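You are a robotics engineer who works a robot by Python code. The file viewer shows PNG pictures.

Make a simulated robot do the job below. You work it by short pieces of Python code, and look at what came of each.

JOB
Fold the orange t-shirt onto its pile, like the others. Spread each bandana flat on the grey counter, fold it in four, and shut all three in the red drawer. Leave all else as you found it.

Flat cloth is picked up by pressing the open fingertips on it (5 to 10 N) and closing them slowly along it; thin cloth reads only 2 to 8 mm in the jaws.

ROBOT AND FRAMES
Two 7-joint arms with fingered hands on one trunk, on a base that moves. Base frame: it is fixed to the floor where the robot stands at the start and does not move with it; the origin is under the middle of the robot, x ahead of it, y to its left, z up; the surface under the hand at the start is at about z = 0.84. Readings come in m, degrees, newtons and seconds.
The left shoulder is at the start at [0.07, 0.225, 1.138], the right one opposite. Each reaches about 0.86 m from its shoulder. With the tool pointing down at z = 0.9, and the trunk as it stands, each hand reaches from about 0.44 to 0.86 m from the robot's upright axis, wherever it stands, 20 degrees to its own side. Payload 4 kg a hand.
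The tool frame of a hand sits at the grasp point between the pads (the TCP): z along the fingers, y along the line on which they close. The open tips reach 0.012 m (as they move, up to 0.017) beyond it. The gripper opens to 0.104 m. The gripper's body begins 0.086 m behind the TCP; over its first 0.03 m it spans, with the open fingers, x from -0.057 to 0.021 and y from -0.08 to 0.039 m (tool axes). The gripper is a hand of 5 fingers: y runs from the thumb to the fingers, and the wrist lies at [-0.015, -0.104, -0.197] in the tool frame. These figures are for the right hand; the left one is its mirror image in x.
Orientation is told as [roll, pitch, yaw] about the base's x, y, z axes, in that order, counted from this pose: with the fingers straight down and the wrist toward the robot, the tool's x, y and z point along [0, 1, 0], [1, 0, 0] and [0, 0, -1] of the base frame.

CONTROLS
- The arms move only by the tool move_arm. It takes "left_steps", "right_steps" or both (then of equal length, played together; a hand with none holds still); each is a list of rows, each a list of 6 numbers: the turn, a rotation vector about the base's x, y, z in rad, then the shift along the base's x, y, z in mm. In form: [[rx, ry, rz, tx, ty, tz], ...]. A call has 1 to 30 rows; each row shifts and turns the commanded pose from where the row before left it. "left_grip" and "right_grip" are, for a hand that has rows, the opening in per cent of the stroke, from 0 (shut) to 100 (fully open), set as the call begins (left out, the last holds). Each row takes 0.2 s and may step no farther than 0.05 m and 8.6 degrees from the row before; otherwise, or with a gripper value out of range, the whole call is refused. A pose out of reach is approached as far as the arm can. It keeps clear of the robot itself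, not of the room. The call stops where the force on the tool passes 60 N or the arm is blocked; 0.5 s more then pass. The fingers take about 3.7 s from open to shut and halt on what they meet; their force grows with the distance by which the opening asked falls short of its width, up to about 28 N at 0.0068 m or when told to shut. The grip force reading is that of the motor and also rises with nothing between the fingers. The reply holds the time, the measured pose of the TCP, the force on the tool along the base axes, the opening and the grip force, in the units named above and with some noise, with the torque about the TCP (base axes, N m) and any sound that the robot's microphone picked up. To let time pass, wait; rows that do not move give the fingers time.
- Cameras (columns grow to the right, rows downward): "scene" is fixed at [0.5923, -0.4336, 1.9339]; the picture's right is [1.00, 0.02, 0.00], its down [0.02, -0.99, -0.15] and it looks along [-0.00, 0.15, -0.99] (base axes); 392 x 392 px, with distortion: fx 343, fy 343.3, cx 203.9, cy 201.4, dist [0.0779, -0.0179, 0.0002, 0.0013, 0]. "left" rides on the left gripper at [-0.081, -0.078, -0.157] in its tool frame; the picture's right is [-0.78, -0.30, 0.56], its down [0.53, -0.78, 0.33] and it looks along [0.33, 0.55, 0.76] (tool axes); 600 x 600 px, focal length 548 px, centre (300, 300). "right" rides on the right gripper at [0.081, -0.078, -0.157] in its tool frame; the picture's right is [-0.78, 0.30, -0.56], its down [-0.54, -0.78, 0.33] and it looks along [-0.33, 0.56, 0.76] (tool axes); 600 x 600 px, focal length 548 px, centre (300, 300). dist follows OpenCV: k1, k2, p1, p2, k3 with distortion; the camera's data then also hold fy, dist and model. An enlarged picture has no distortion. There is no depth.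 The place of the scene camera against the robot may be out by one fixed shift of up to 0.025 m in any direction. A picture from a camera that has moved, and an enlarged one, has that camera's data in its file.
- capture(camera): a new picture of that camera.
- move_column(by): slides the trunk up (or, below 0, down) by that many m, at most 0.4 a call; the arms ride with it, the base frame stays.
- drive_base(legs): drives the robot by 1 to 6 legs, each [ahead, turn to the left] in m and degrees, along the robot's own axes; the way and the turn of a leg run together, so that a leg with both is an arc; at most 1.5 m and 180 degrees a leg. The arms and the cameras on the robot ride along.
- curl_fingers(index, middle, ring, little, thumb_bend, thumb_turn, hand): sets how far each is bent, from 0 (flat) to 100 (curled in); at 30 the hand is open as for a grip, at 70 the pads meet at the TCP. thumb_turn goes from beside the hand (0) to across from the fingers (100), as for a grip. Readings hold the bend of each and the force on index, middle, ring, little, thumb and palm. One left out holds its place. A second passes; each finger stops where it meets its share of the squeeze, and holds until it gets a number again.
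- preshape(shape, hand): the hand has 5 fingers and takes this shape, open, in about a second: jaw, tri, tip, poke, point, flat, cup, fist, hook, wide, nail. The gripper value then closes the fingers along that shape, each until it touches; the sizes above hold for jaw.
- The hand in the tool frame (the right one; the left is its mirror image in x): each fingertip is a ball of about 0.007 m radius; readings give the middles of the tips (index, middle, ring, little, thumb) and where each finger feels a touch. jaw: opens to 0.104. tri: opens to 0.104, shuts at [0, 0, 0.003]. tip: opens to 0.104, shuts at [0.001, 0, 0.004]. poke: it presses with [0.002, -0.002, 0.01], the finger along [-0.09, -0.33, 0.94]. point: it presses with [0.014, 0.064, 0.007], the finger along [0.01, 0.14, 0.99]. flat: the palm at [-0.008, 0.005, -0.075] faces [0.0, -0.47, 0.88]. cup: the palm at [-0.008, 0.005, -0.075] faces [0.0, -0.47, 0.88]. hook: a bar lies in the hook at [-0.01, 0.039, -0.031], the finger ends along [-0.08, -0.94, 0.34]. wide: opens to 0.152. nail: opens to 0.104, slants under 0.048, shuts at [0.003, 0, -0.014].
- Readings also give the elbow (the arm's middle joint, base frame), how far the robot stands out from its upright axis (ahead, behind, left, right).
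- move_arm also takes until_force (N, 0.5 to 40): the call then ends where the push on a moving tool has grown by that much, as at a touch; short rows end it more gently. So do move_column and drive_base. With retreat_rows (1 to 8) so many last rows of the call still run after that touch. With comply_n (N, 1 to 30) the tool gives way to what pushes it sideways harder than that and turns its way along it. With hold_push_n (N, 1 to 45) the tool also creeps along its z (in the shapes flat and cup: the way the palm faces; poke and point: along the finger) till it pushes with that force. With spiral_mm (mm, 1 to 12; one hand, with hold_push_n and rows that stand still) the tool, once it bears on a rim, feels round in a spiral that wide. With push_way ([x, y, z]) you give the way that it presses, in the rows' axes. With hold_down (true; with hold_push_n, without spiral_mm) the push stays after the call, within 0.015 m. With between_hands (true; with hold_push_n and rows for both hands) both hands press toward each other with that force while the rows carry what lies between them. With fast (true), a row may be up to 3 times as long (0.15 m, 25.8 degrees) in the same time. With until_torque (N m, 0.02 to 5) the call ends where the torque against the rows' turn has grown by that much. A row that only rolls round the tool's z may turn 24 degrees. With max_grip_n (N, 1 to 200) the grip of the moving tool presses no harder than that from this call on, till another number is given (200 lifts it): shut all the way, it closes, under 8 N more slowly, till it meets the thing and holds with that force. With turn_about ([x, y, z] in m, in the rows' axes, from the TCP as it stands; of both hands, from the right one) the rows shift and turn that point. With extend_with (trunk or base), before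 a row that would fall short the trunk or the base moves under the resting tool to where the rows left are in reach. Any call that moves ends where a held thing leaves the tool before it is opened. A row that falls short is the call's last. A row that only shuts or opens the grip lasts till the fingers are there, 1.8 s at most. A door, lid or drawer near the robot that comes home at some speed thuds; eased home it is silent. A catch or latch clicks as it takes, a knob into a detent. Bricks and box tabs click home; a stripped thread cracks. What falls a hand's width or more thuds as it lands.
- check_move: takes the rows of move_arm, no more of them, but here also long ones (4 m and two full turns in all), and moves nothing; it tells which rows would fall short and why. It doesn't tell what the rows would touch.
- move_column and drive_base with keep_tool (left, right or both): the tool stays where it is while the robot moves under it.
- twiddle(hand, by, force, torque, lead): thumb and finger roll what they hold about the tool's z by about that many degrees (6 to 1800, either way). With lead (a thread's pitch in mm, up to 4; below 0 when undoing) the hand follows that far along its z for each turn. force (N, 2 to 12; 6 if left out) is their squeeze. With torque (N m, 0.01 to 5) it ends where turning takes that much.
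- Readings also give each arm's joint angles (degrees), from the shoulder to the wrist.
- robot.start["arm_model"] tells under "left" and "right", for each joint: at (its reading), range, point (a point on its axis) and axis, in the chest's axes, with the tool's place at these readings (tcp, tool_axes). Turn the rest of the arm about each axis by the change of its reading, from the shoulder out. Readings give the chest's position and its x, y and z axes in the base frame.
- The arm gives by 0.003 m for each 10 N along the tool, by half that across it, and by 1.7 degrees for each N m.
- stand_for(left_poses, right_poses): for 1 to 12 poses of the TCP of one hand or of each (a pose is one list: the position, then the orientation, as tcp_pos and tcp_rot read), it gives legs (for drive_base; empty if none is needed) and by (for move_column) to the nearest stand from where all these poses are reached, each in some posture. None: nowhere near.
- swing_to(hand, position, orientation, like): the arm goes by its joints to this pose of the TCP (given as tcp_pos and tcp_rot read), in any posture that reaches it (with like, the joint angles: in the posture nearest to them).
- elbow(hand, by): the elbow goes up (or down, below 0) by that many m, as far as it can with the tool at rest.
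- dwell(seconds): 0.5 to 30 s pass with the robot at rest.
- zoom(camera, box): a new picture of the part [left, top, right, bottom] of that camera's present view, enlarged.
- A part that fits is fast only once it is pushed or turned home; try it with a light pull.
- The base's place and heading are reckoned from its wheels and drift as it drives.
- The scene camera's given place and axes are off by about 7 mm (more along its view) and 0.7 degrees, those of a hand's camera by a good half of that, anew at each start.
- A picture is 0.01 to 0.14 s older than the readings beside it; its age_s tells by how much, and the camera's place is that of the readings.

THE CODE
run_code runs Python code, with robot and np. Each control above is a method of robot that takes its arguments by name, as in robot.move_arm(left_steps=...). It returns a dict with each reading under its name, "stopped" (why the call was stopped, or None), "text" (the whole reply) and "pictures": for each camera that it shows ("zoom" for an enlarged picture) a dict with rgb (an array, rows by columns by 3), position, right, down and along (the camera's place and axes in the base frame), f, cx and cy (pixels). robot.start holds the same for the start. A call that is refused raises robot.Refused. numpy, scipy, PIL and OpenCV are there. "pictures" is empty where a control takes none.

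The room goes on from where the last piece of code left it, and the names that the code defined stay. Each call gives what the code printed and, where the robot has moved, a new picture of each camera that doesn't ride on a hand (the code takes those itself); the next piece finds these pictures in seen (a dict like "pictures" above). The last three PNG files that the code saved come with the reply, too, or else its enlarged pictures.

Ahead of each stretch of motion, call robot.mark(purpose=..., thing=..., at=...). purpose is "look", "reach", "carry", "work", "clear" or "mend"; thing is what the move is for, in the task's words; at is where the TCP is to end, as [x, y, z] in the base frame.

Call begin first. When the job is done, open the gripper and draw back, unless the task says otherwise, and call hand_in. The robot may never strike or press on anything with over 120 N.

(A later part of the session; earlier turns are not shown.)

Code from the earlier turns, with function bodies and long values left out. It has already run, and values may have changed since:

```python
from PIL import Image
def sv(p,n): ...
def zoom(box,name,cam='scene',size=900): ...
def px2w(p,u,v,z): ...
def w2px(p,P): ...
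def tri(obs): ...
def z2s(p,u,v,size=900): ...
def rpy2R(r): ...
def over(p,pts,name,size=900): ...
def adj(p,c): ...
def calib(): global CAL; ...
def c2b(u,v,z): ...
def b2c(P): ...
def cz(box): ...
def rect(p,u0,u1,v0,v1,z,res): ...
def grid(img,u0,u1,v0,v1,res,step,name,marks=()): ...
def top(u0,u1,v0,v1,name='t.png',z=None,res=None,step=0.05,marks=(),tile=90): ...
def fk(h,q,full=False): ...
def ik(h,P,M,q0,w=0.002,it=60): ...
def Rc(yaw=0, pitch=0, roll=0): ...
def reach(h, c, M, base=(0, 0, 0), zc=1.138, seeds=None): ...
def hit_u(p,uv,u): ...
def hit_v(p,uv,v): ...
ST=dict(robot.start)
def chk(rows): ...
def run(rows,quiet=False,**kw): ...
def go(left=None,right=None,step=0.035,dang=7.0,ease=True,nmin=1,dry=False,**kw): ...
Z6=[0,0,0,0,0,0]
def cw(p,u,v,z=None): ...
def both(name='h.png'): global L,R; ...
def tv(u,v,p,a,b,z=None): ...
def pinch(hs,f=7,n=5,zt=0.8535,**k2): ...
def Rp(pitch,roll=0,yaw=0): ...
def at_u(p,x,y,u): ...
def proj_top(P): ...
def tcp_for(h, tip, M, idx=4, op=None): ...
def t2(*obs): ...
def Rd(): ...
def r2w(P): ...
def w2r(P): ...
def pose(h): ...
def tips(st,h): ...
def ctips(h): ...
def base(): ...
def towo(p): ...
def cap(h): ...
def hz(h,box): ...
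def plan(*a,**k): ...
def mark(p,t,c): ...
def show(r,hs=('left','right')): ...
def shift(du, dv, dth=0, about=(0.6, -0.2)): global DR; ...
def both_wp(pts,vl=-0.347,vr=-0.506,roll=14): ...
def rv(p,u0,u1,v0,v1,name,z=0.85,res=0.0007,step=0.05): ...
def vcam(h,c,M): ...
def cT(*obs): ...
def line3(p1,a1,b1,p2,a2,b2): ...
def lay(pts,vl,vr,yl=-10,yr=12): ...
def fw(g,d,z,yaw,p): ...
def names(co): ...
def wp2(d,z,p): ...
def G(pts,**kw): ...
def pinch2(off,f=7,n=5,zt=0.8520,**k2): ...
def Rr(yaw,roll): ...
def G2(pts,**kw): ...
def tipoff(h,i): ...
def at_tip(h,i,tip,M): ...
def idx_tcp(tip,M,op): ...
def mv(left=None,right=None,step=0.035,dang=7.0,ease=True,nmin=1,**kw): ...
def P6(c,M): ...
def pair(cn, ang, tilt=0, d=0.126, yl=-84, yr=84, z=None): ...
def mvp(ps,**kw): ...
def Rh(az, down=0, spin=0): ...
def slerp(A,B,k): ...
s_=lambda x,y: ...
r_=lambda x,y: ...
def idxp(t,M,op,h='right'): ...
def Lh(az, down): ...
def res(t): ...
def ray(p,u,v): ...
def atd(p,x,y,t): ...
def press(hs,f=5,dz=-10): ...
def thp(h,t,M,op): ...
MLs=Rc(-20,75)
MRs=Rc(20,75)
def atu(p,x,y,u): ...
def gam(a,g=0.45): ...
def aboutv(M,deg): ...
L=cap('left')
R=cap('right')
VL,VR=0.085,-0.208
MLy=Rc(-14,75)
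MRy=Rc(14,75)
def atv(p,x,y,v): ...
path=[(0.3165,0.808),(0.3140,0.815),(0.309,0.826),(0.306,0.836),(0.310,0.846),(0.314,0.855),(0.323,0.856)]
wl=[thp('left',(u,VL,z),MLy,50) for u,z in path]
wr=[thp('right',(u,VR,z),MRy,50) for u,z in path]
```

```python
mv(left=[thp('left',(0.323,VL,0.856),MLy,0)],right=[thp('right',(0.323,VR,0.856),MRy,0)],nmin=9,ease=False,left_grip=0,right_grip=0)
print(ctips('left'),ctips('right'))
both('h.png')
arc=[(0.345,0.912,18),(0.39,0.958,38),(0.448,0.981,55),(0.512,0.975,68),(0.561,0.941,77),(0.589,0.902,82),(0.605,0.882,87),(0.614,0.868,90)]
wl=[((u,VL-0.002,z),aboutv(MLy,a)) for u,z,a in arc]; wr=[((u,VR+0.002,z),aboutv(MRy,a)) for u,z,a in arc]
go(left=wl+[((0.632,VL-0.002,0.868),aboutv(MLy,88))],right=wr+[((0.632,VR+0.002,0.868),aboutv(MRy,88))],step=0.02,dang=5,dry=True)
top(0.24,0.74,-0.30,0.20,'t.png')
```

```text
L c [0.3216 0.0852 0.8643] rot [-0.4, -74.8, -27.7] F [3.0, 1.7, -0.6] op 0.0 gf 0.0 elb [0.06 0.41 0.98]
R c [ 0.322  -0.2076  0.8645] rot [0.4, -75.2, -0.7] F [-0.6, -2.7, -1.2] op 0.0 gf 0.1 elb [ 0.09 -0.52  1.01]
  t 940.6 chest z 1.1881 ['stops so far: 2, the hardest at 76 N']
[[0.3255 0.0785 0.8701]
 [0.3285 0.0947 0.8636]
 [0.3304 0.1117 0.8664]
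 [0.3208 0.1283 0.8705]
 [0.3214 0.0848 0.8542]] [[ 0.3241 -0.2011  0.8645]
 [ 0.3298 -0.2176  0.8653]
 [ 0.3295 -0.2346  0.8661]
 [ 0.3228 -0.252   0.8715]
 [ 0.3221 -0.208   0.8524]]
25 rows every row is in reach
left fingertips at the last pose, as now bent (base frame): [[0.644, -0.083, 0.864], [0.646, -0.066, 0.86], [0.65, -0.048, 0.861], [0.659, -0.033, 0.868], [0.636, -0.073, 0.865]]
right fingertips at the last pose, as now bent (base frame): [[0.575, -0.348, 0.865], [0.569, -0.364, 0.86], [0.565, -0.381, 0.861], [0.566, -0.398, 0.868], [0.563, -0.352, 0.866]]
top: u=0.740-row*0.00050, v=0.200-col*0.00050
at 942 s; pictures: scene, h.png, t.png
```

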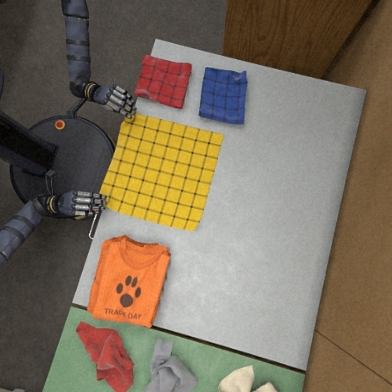

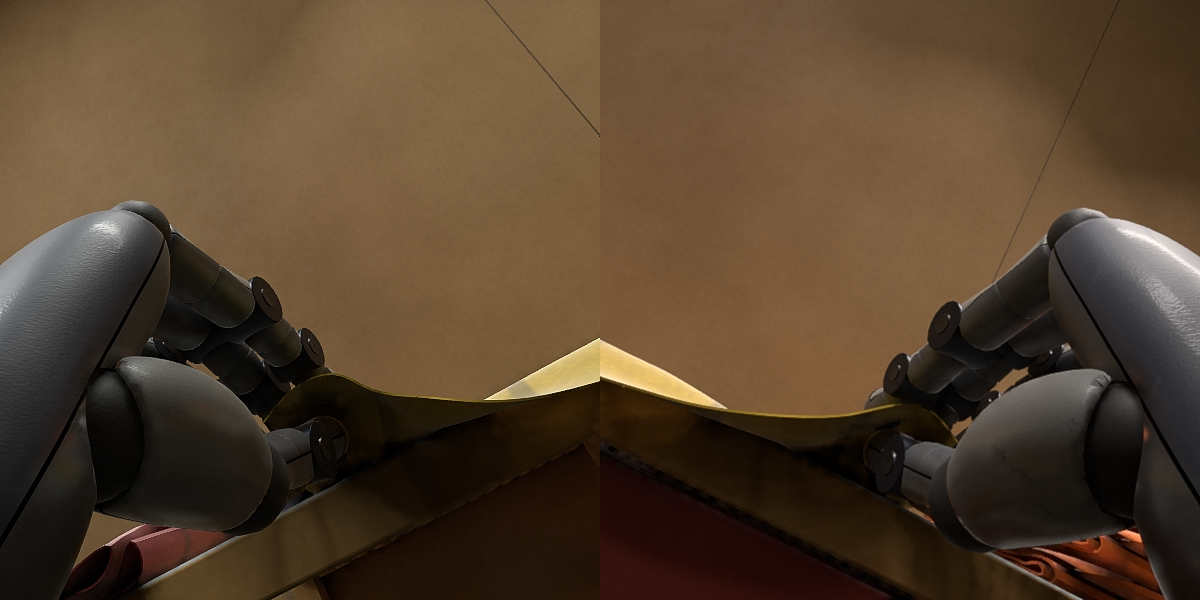

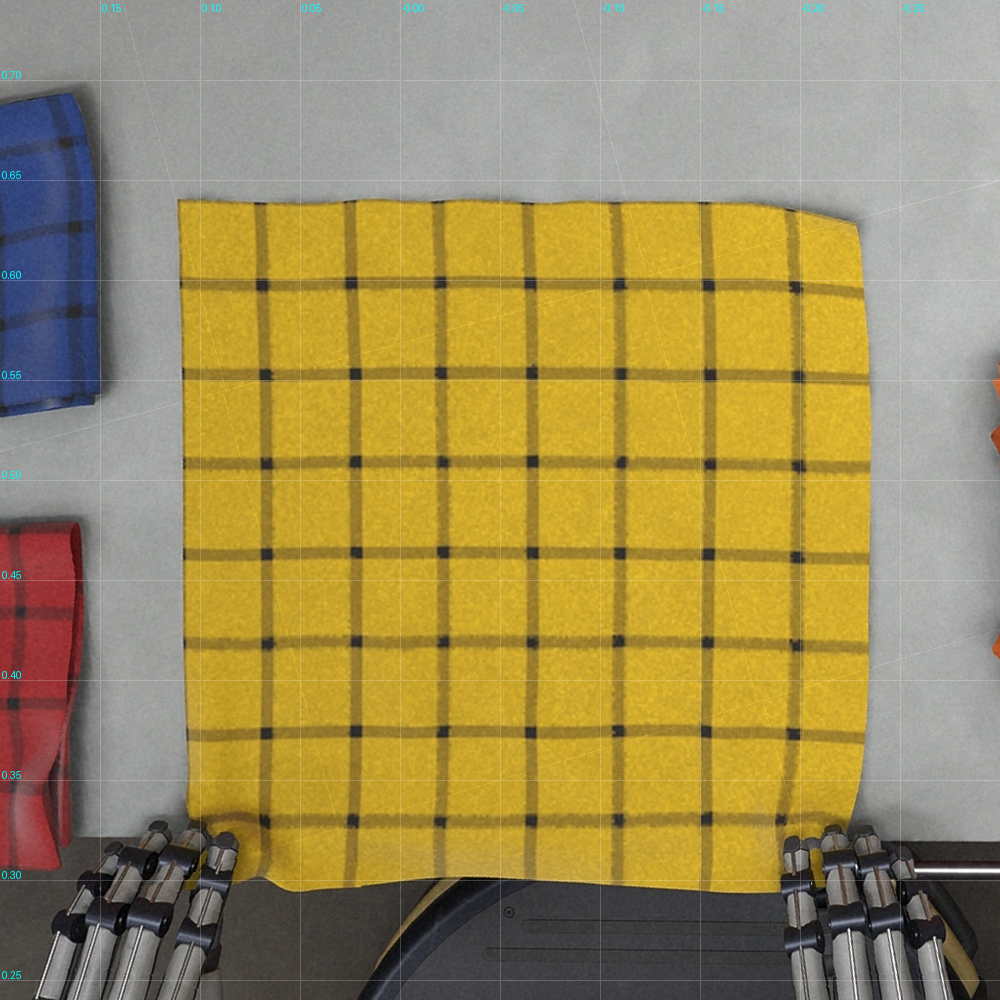

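```python
show(robot.move_arm(left_steps=[Z6]*2,right_steps=[Z6]*2))
assert min(ST['left_grip_force'],ST['right_grip_force'])>15
arc0=[(0.345,0.912,18),(0.39,0.958,38),(0.45,0.982,55),(0.515,0.976,68),(0.565,0.942,77),(0.593,0.902,82),(0.609,0.882,87),(0.619,0.868,90)]
k=0.955
arc=[(0.322+(u-0.322)*k,0.866+(z-0.866)*0.94,a) for u,z,a in arc0]
wl=[((u,VL-0.001,z),aboutv(MLy,a)) for u,z,a in arc]; wr=[((u,VR+0.001,z),aboutv(MRy,a)) for u,z,a in arc]
mark('work','yellow bandana',wl[-1][0])
mv(left=wl,right=wr,step=0.018,dang=5)
both('h.png')
top(0.30,0.80,-0.30,0.20,'t.png',marks=[tuple(ctips(h)[i]) for h in('left','right') for i in (0,)])
```

```text
L c [0.3217 0.0852 0.8645] rot [-0.3, -74.8, -27.7] F [3.2, 1.5, -0.8] op 0.0 gf 27.7 elb [0.06 0.41 0.98]
R c [ 0.3223 -0.2078  0.8646] rot [0.2, -75.2, -0.6] F [-0.6, -2.9, -1.2] op 0.0 gf 28.4 elb [ 0.09 -0.52  1.01]
  t 942.2 chest z 1.1881 ['stops so far: 2, the hardest at 76 N']
L c [0.6052 0.0846 0.8684] rot [-14.5, 14.3, -18.2] F [1.5, 0.5, 0.5] op 0.0 gf 28.3 elb [0.26 0.25 1.12]
R c [ 0.6056 -0.2074  0.8683] rot [14.6, 14.6, -10.3] F [0.8, -2.3, -1.9] op 0.0 gf 27.8 elb [ 0.26 -0.36  1.13]
  t 947.9 chest z 1.1874 ['stops so far: 2, the hardest at 76 N']
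top: u=0.800-row*0.00050, v=0.200-col*0.00050
at 948 s; pictures: scene, h.png, t.png
```

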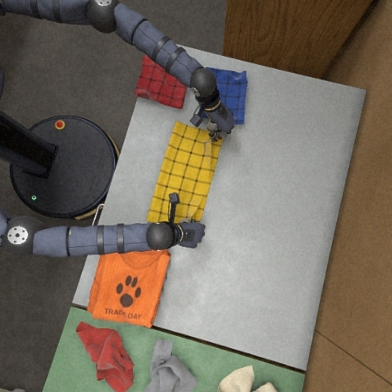

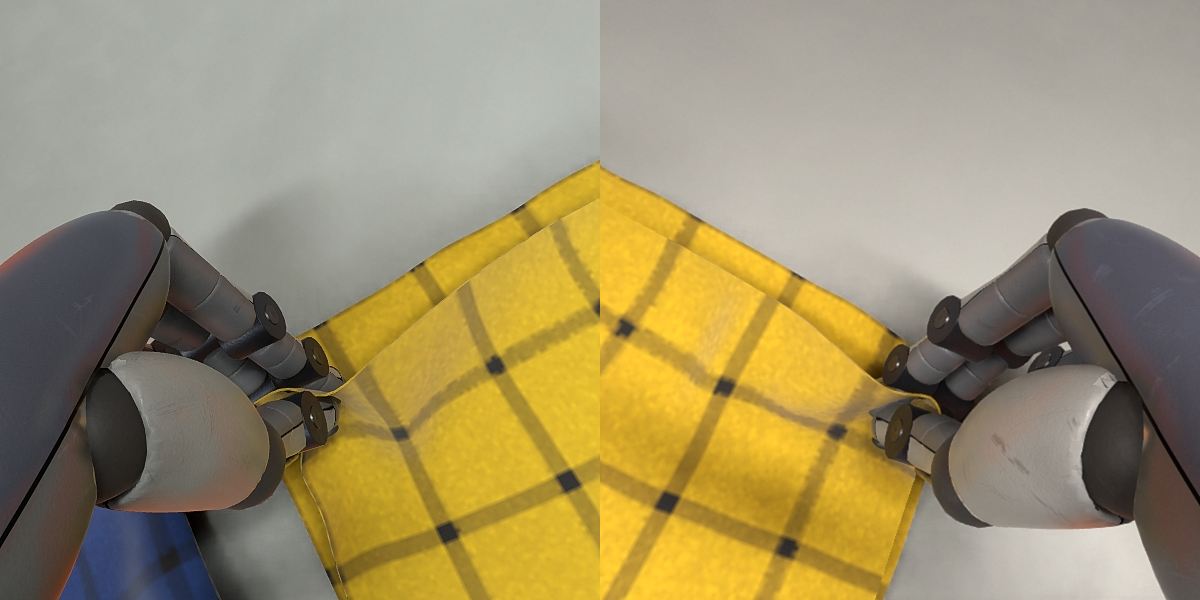

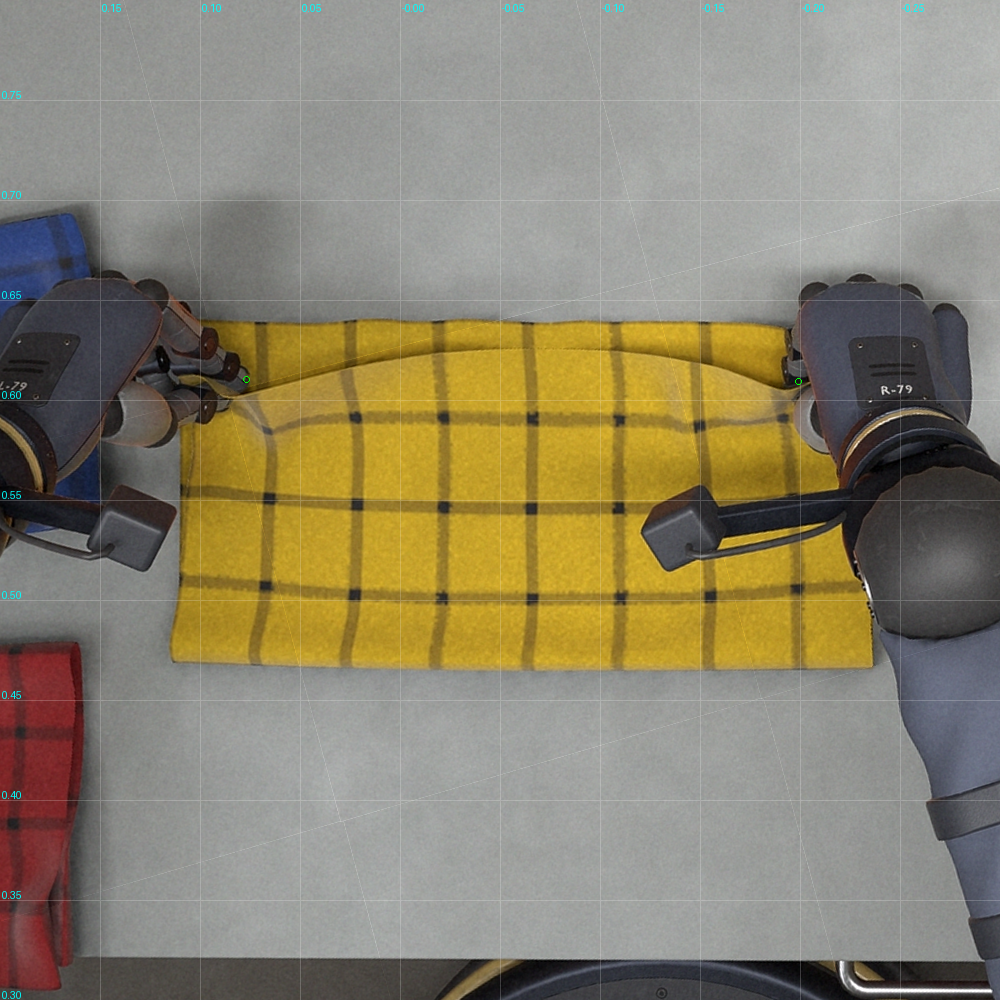

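```python
def PP(u,z,a): return [((u,VL-0.001,z),aboutv(MLy,a))],[((u,VR+0.001,z),aboutv(MRy,a))]
l,r_=PP(0.612,0.866,90); mv(left=l,right=r_,nmin=2,ease=False)
l,r_=PP(0.633,0.869,88); mark('clear','yellow bandana',l[0][0]); mv(left=l,right=r_,nmin=8,ease=False,left_grip=42,right_grip=42)
l,r_=PP(0.638,0.895,83); l2,r2=PP(0.625,0.935,76)
mv(left=l+l2,right=r_+r2,step=0.018)
both('h.png')
top(0.30,0.80,-0.30,0.20,'t.png')
```

```text
L c [0.6118 0.0843 0.8653] rot [-14.5, 14.2, -18.2] F [0.2, 1.1, 0.5] op 0.0 gf 28.1 elb [0.26 0.24 1.12]
R c [ 0.6112 -0.2059  0.8656] rot [14.7, 14.7, -10.3] F [-0.4, -0.7, -2.2] op 0.0 gf 28.0 elb [ 0.26 -0.34  1.13]
  t 949.0 chest z 1.1874 ['stops so far: 2, the hardest at 76 N']
L c [0.6334 0.0833 0.8693] rot [-14.6, 12.8, -17.8] F [2.0, -1.3, -0.4] op 0.0437 gf 0.1 elb [0.27 0.19 1.12]
R c [ 0.6327 -0.2073  0.8688] rot [14.2, 12.5, -10.9] F [1.8, 0.2, 0.4] op 0.0437 gf 0.1 elb [ 0.27 -0.3   1.13]
  t 951.1 chest z 1.1874 ['stops so far: 2, the hardest at 76 N']
L c [0.6257 0.0842 0.9353] rot [-13.6, 0.7, -17.7] F [2.1, 0.2, -0.8] op 0.0437 gf 0.1 elb [0.25 0.3  1.14]
R c [ 0.6254 -0.2068  0.9351] rot [13.7, 0.8, -10.7] F [0.1, -0.9, -0.4] op 0.0437 gf 0.1 elb [ 0.25 -0.41  1.18]
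  t 952.7 chest z 1.1884 ['stops so far: 2, the hardest at 76 N']
top: u=0.800-row*0.00050, v=0.200-col*0.00050
at 953 s; pictures: scene, h.png, t.png
```

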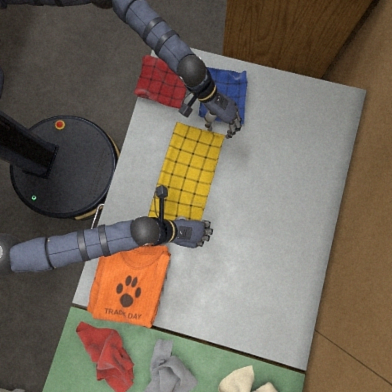

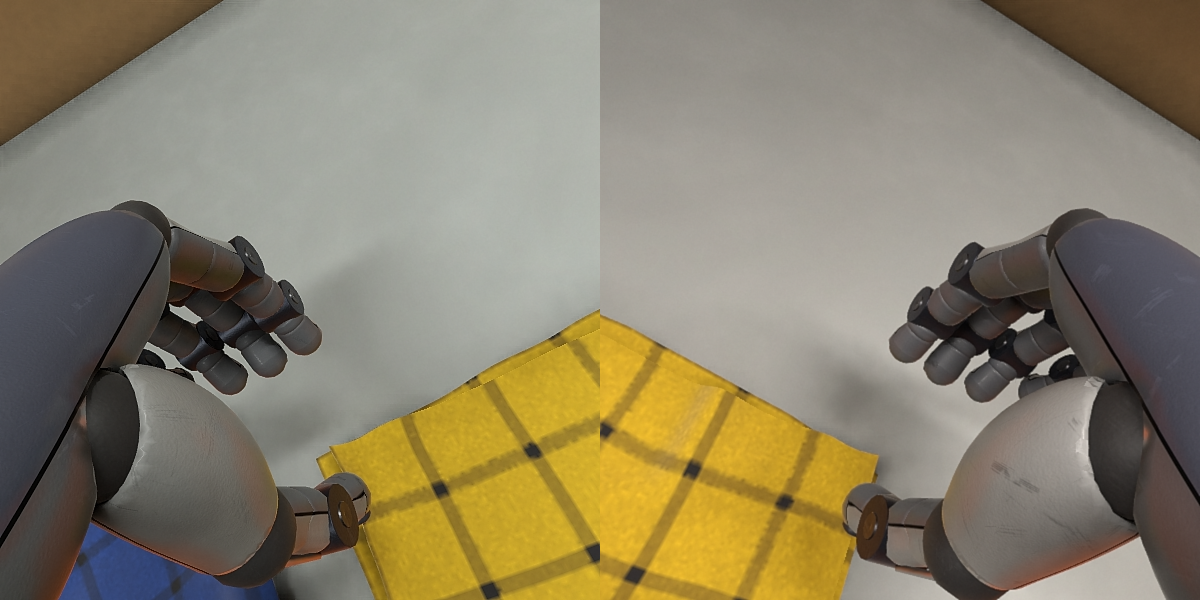

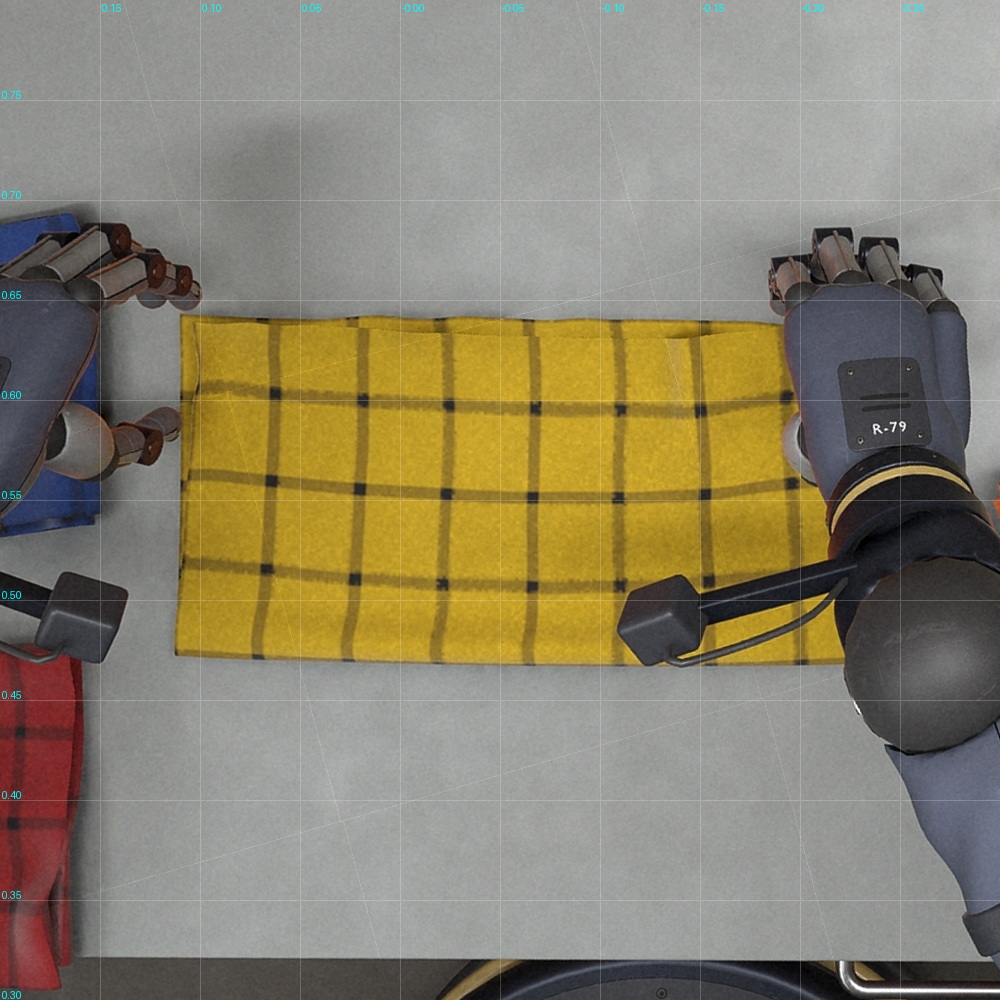

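```python
wr=[((0.575,-0.12,0.925),Rc(50,1)),((0.549,-0.063,0.885),Rc(86,1)),((0.547,-0.063,0.866),Rc(88,1))]
wl=[((0.52,0.10,0.96),Rc(-14,18)),((0.36,0.11,0.96),Rc(-16,42)),((0.29,0.10,0.93),Rc(-18,55))]
go(left=wl,right=wr,dry=True)
mark('reach','yellow bandana',wr[-1][0])
mv(left=wl,right=wr,step=0.03,dang=7,right_grip=95,left_grip=50)
print(ctips('right'))
top(0.30,0.80,-0.30,0.20,'t.png',marks=[tuple(t) for t in ctips('right')])
```

```text
17 rows every row is in reach
left fingertips at the last pose, as now bent (base frame): [[0.329, 0.01, 0.951], [0.338, 0.025, 0.951], [0.344, 0.041, 0.953], [0.345, 0.058, 0.962], [0.303, 0.034, 0.903]]
right fingertips at the last pose, as now bent (base frame): [[0.527, -0.166, 0.863], [0.543, -0.171, 0.863], [0.56, -0.176, 0.867], [0.575, -0.178, 0.879], [0.516, -0.225, 0.863]]
L c [0.2891 0.1002 0.9298] rot [0.3, -54.9, -32.4] F [3.5, 0.1, -2.4] op 0.0504 gf 0.1 elb [0.03 0.47 1.06]
R c [ 0.5469 -0.0635  0.8661] rot [0.0, -1.4, 73.5] F [1.9, -0.1, -2.6] op 0.0953 gf 0.0 elb [ 0.27 -0.27  1.11]
  t 956.6 chest z 1.1879 ['stops so far: 2, the hardest at 76 N']
[[ 0.5426 -0.0091  0.8631]
 [ 0.5602 -0.0078  0.8638]
 [ 0.5772 -0.0075  0.8663]
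 [ 0.5926 -0.011   0.8858]
 [ 0.5445 -0.1205  0.8622]]
top: u=0.800-row*0.00050, v=0.200-col*0.00050
at 957 s; pictures: scene, t.png
```

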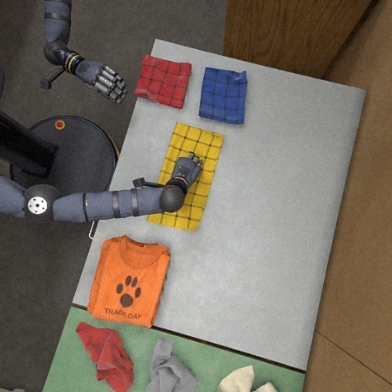

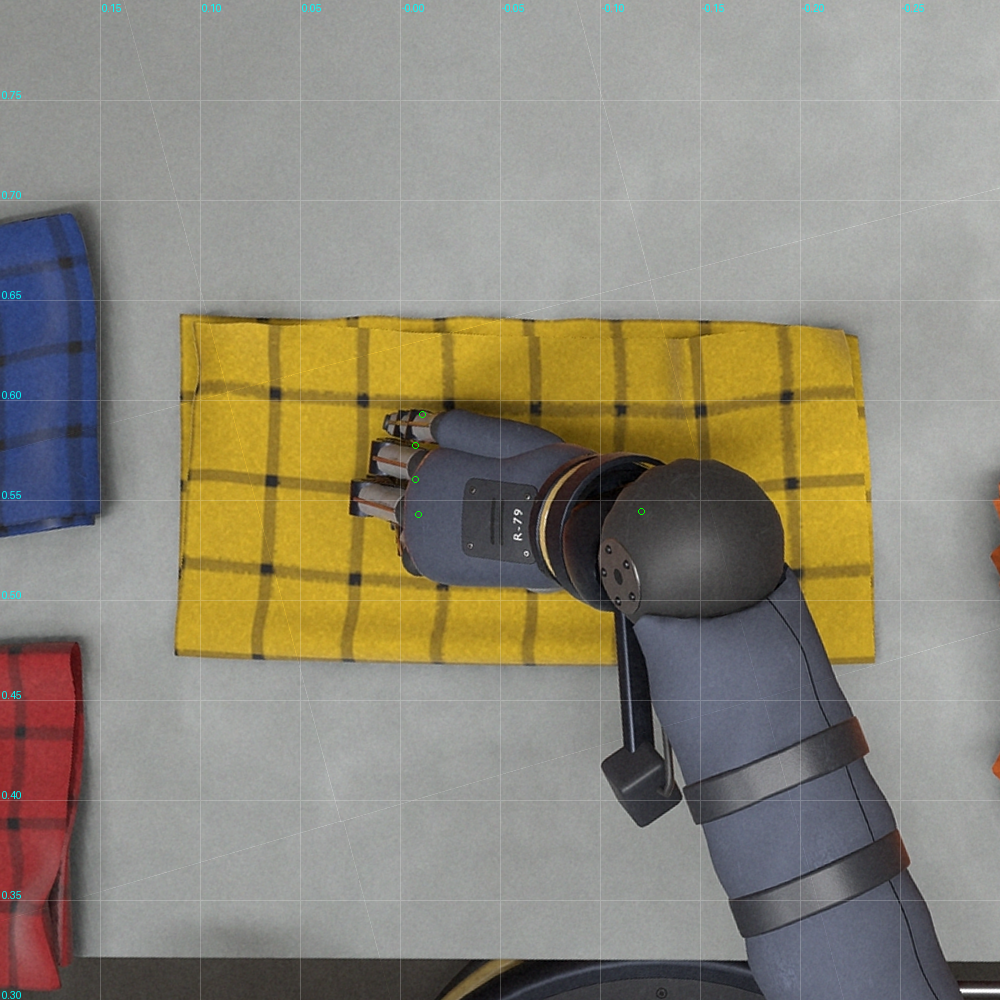

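```python
press(['right'],6.5,dz=-12)
z=pose('right')[0][2]
wr=[((0.547-0.027*k,-0.0635+0.008*k,z),Rc(88-91*k,1)) for k in (0.33,0.66,1.0)]
mark('work','yellow bandana',wr[-1][0])
mv(right=wr,step=0.012,dang=4.5,hold_push_n=6,push_way=[0,0,-1])
top(0.26,0.76,-0.30,0.20,'t.png',marks=[tuple(t) for t in ctips('right')])
R=cap('right'); Image.fromarray(R['rgb']).save('h.png')
```

```text
R c [ 0.5475 -0.062   0.8515] rot [-0.1, -1.1, 73.4] F [0.0, -0.2, 8.3] op 0.1001 gf 0.1 elb [ 0.27 -0.26  1.11]
  t 958.1 chest z 1.1879 ['stops so far: 2, the hardest at 76 N']
R c [ 0.5208 -0.0568  0.8512] rot [0.2, -1.3, -16.7] F [1.0, -0.7, 5.2] op 0.0898 gf 0.0 elb [ 0.26 -0.33  1.11]
  t 963.1 chest z 1.1879 ['stops so far: 2, the hardest at 76 N']
top: u=0.760-row*0.00050, v=0.200-col*0.00050
at 965 s; pictures: scene, t.png, h.png
```

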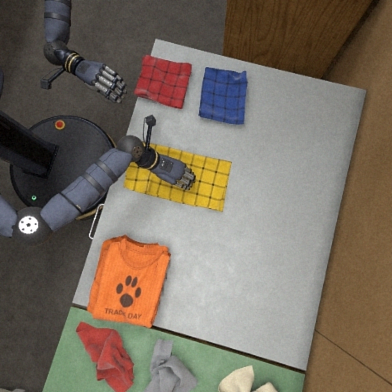

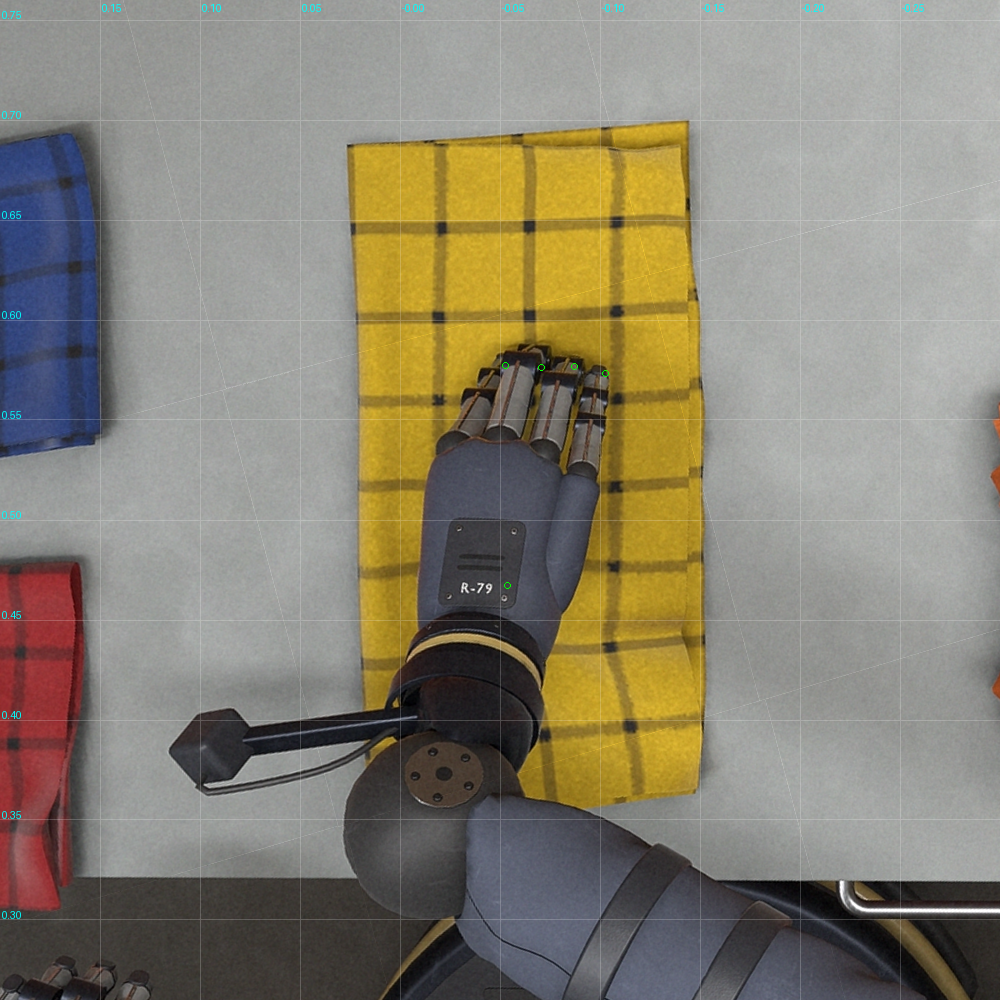

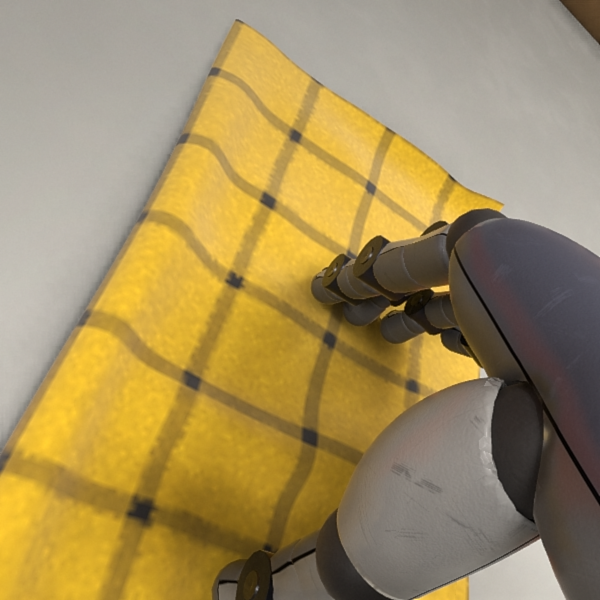

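```python
z=pose('right')[0][2]
wr=[((0.500,-0.0568,z),Rc(-6,1)),((0.4605,-0.0568,z),Rc(-6,1))]
mark('work','yellow bandana',wr[-1][0])
mv(right=wr,step=0.009,dang=3,hold_push_n=6,push_way=[0,0,-1])
top(0.24,0.74,-0.30,0.20,'t.png',marks=[tuple(t) for t in ctips('right')])
both('h.png')
```

```text
R c [ 0.4608 -0.056   0.8514] rot [0.2, -1.1, -20.4] F [0.8, -0.7, 8.3] op 0.0907 gf 0.0 elb [ 0.26 -0.35  1.1 ]
  t 967.3 chest z 1.1879 ['stops so far: 2, the hardest at 76 N']
top: u=0.740-row*0.00050, v=0.200-col*0.00050
at 969 s; pictures: scene, t.png, h.png
```

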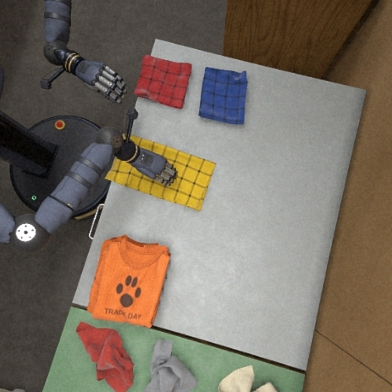

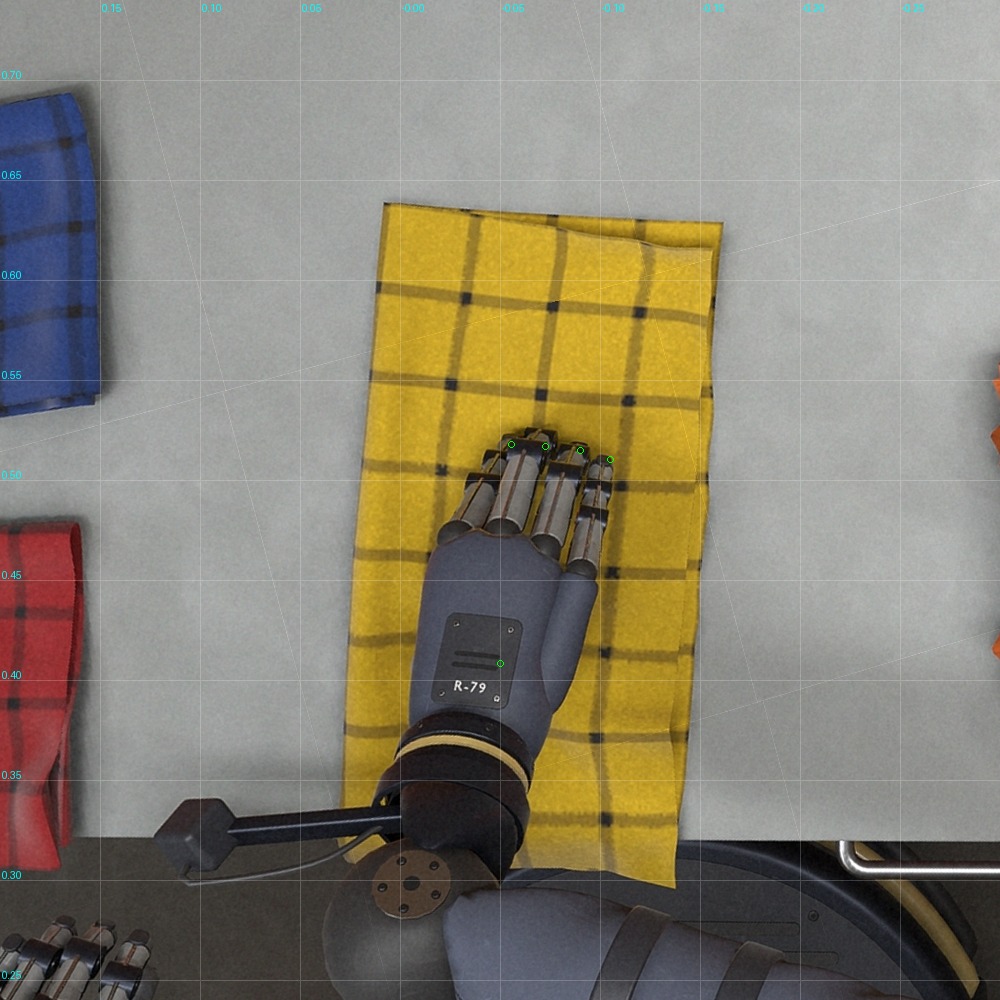

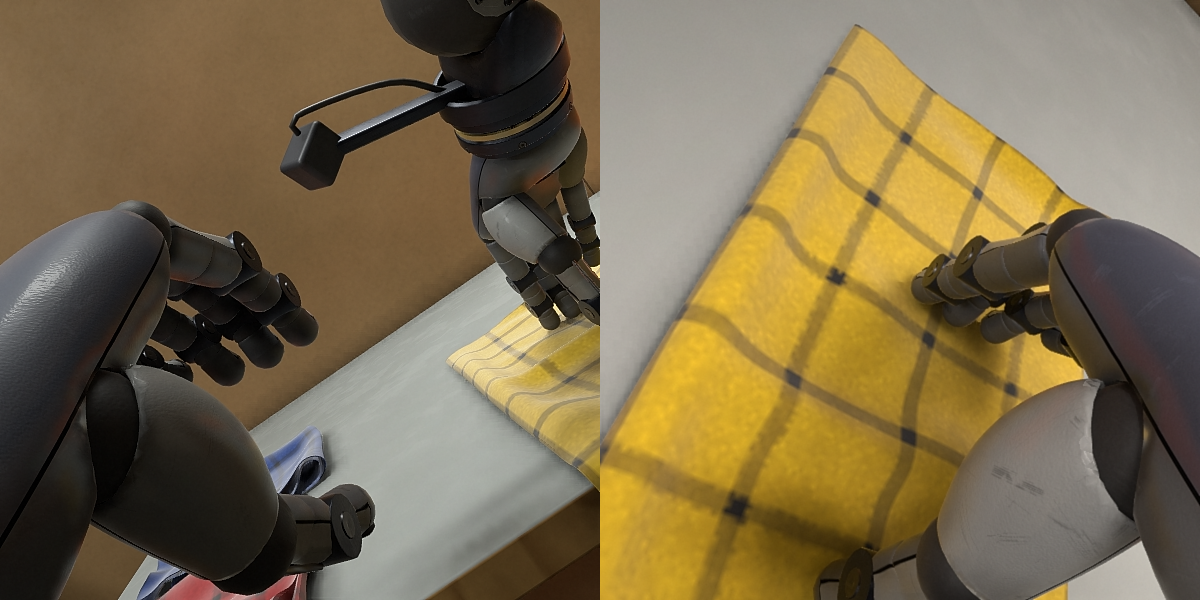

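```python
VL,VR=0.009,-0.116
wr=[((0.455,-0.062,0.885),Rc(-2,6)),((0.37,-0.105,0.935),Rc(12,35)),thp('right',(0.275,VR,0.86),Rc(19,63),55),thp('right',(0.272,VR,0.815),MRs,50),thp('right',(0.288,VR,0.804),MRs,50),thp('right',(0.306,VR,0.804),MRs,50)]
wl=[((0.287,0.098,0.925),Rc(-18,56)),((0.28,0.07,0.91),Rc(-19,62)),thp('left',(0.268,VL+0.015,0.85),Rc(-20,69),50),thp('left',(0.272,VL,0.815),MLs,50),thp('left',(0.288,VL,0.804),MLs,50),thp('left',(0.306,VL,0.804),MLs,50)]
go(left=wl,right=wr,dry=True)
mark('reach','yellow bandana',wr[-1][0])
mv(left=wl,right=wr,step=0.025,dang=6,right_grip=50)
print(ctips('left'),ctips('right'))
top(0.24,0.74,-0.30,0.20,'t.png')
both('h.png')
```

```text
15 rows every row is in reach
left fingertips at the last pose, as now bent (base frame): [[0.321, -0.082, 0.867], [0.331, -0.068, 0.867], [0.337, -0.052, 0.868], [0.337, -0.033, 0.873], [0.31, -0.067, 0.803]]
right fingertips at the last pose, as now bent (base frame): [[0.301, -0.18, 0.886], [0.302, -0.197, 0.887], [0.301, -0.214, 0.887], [0.284, -0.231, 0.891], [0.27, -0.187, 0.781]]
L c [0.3121 0.007  0.8364] rot [0.2, -75.1, -34.4] F [3.1, 0.4, -1.0] op 0.0504 gf 0.2 elb [0.07 0.36 0.95]
R c [ 0.3103 -0.1145  0.8328] rot [0.3, -74.6, 5.2] F [-1.2, -0.6, -0.9] op 0.0516 gf 0.2 elb [ 0.13 -0.45  0.97]
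  t 975.5 chest z 1.1882 ['stops so far: 2, the hardest at 76 N']
[[ 0.3214 -0.0029  0.8682]
 [ 0.3273  0.0124  0.8668]
 [ 0.3294  0.0294  0.8678]
 [ 0.3246  0.0494  0.8739]
 [ 0.307   0.0092  0.8028]] [[ 0.3199 -0.105   0.8635]
 [ 0.3261 -0.121   0.8638]
 [ 0.3282 -0.1373  0.8652]
 [ 0.3226 -0.1541  0.8711]
 [ 0.3043 -0.1166  0.7994]]
top: u=0.740-row*0.00050, v=0.200-col*0.00050
at 975 s; pictures: scene, t.png, h.png
```

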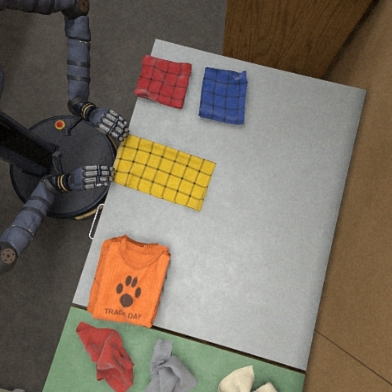

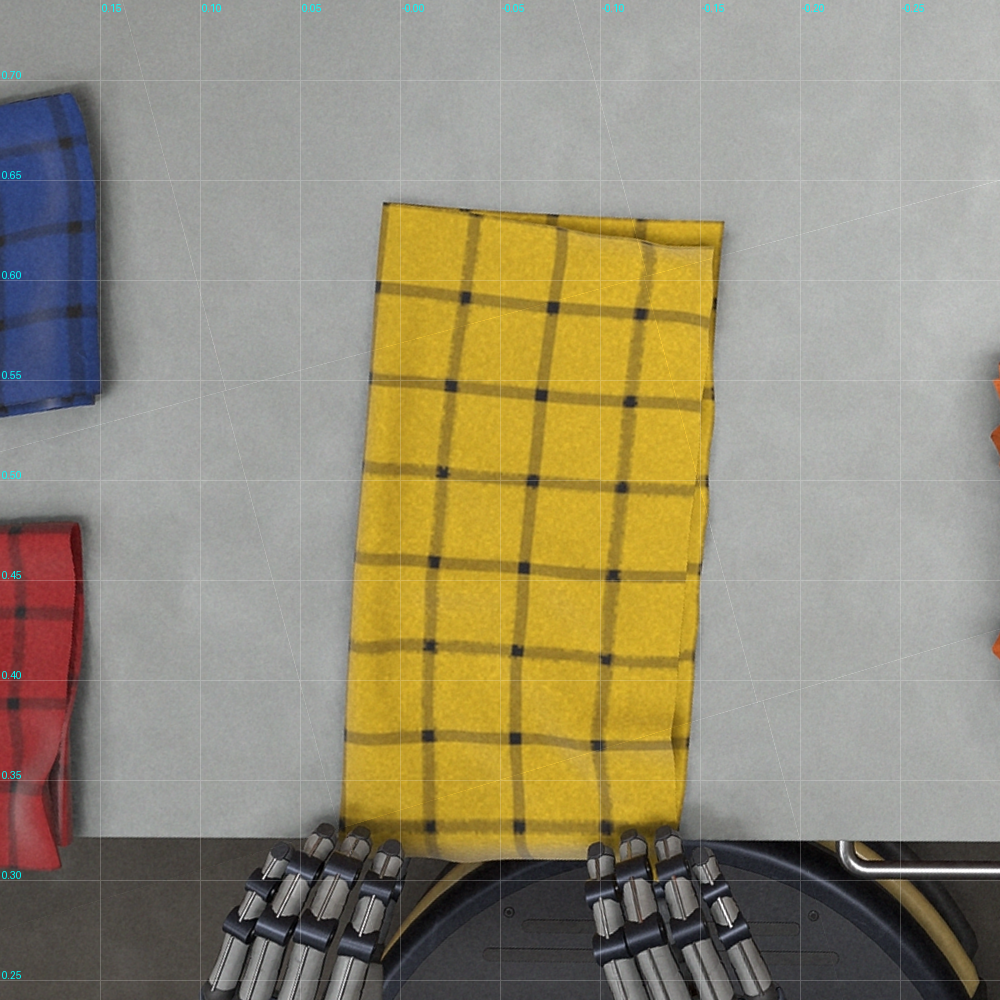

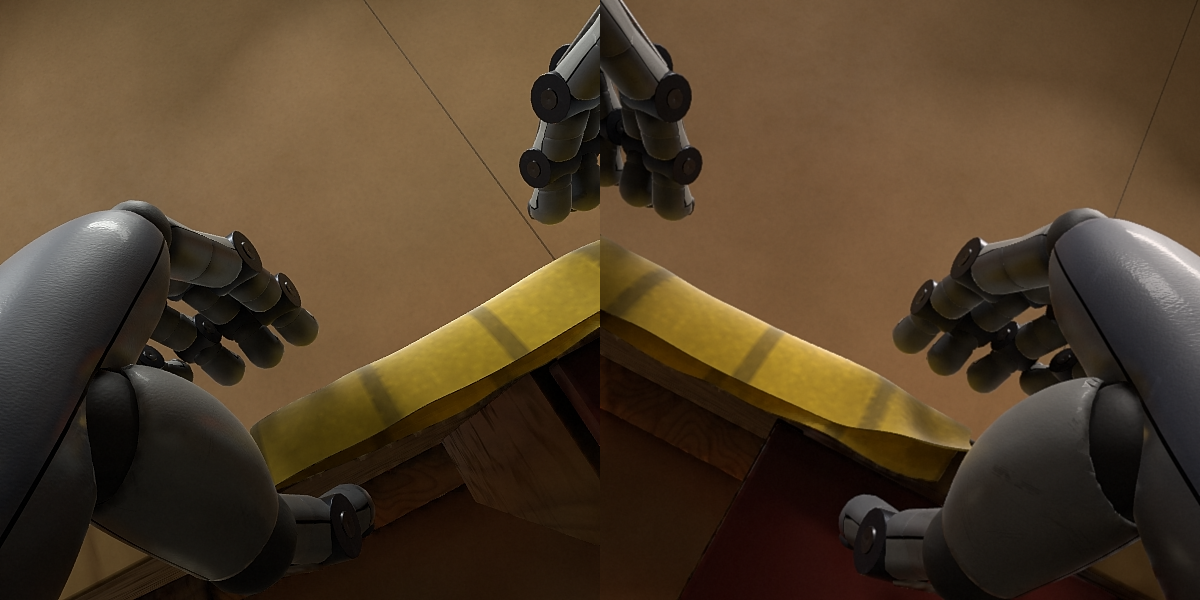

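```python
a=hz('left',[240,300,540,600]); b=hz('right',[100,300,400,600])
Image.fromarray(np.hstack([gam(a['rgb']),gam(b['rgb'])])).resize((1800,900),Image.LANCZOS).save('h.png')
```

```text
at 975 s; pictures: h.png
```

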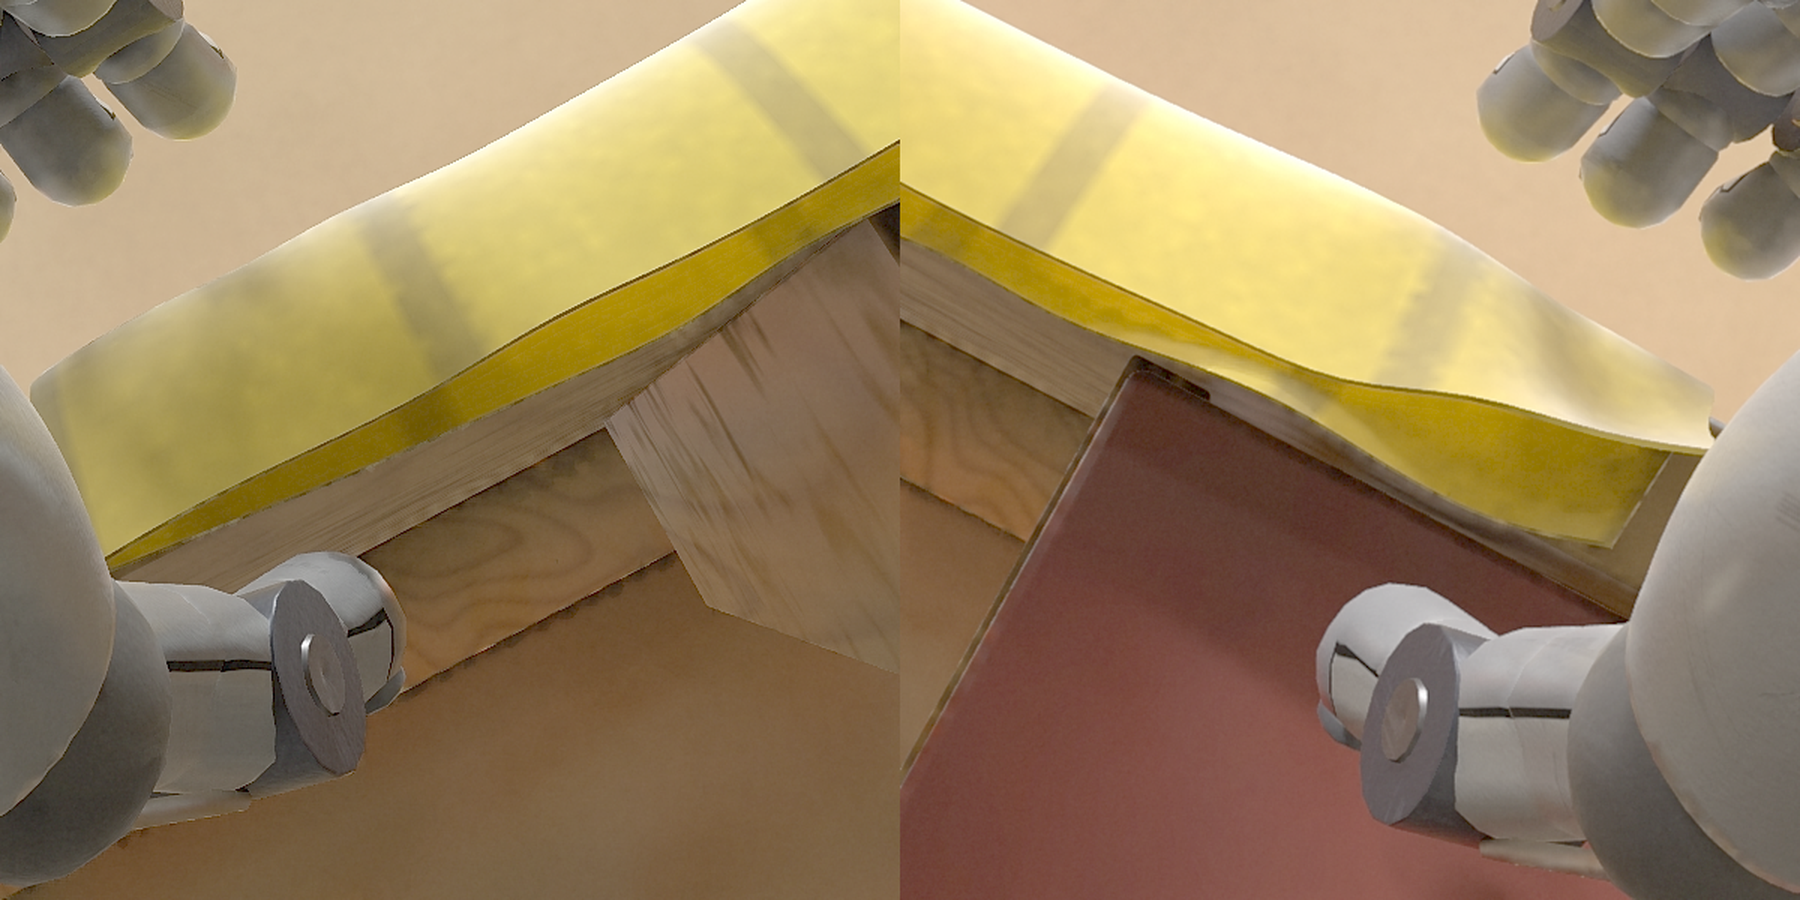

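```python
s=a['rgb'].shape[0]/900
print('bottom mid',t2((a,765*s,268*s),(b,38*s,255*s)))
print('top mid',t2((a,845*s,170*s),(b,115*s,240*s)))
for u in (0.305,0.312,0.319):
    print(u,'L bottom',atu(a,435*s,432*s,u),atu(a,200*s,535*s,u),atu(a,110*s,568*s,u),'R bottom',atu(b,412*s,420*s,u),atu(b,600*s,520*s,u),atu(b,712*s,547*s,u),'drawer corner',atu(b,232*s,370*s,u+0.023))
```

```text
bottom mid (array([ 0.3171, -0.052 ,  0.8139]), array([0.001, 0.001]))
top mid (array([ 0.3019, -0.0612,  0.8181]), array([0.0011, 0.0011]))
0.305 L bottom [ 0.305  -0.0106  0.8149] [0.305  0.0167 0.8166] [0.305  0.0269 0.8179] R bottom [ 0.305  -0.0979  0.8148] [ 0.305  -0.1208  0.8145] [ 0.305  -0.133   0.8174] drawer corner [ 0.328  -0.0767  0.8119]
0.312 L bottom [ 0.312  -0.0106  0.8153] [0.312  0.0177 0.8171] [0.312  0.0284 0.8184] R bottom [ 0.312  -0.0981  0.8152] [ 0.312  -0.1219  0.815 ] [ 0.312  -0.1346  0.8179] drawer corner [ 0.335  -0.0761  0.8123]
0.319 L bottom [ 0.319  -0.0106  0.8157] [0.319  0.0188 0.8175] [0.319  0.0299 0.8189] R bottom [ 0.319  -0.0983  0.8157] [ 0.319  -0.1229  0.8154] [ 0.319  -0.1361  0.8185] drawer corner [ 0.342  -0.0756  0.8126]
at 975 s; pictures: none, as the robot has not moved
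```

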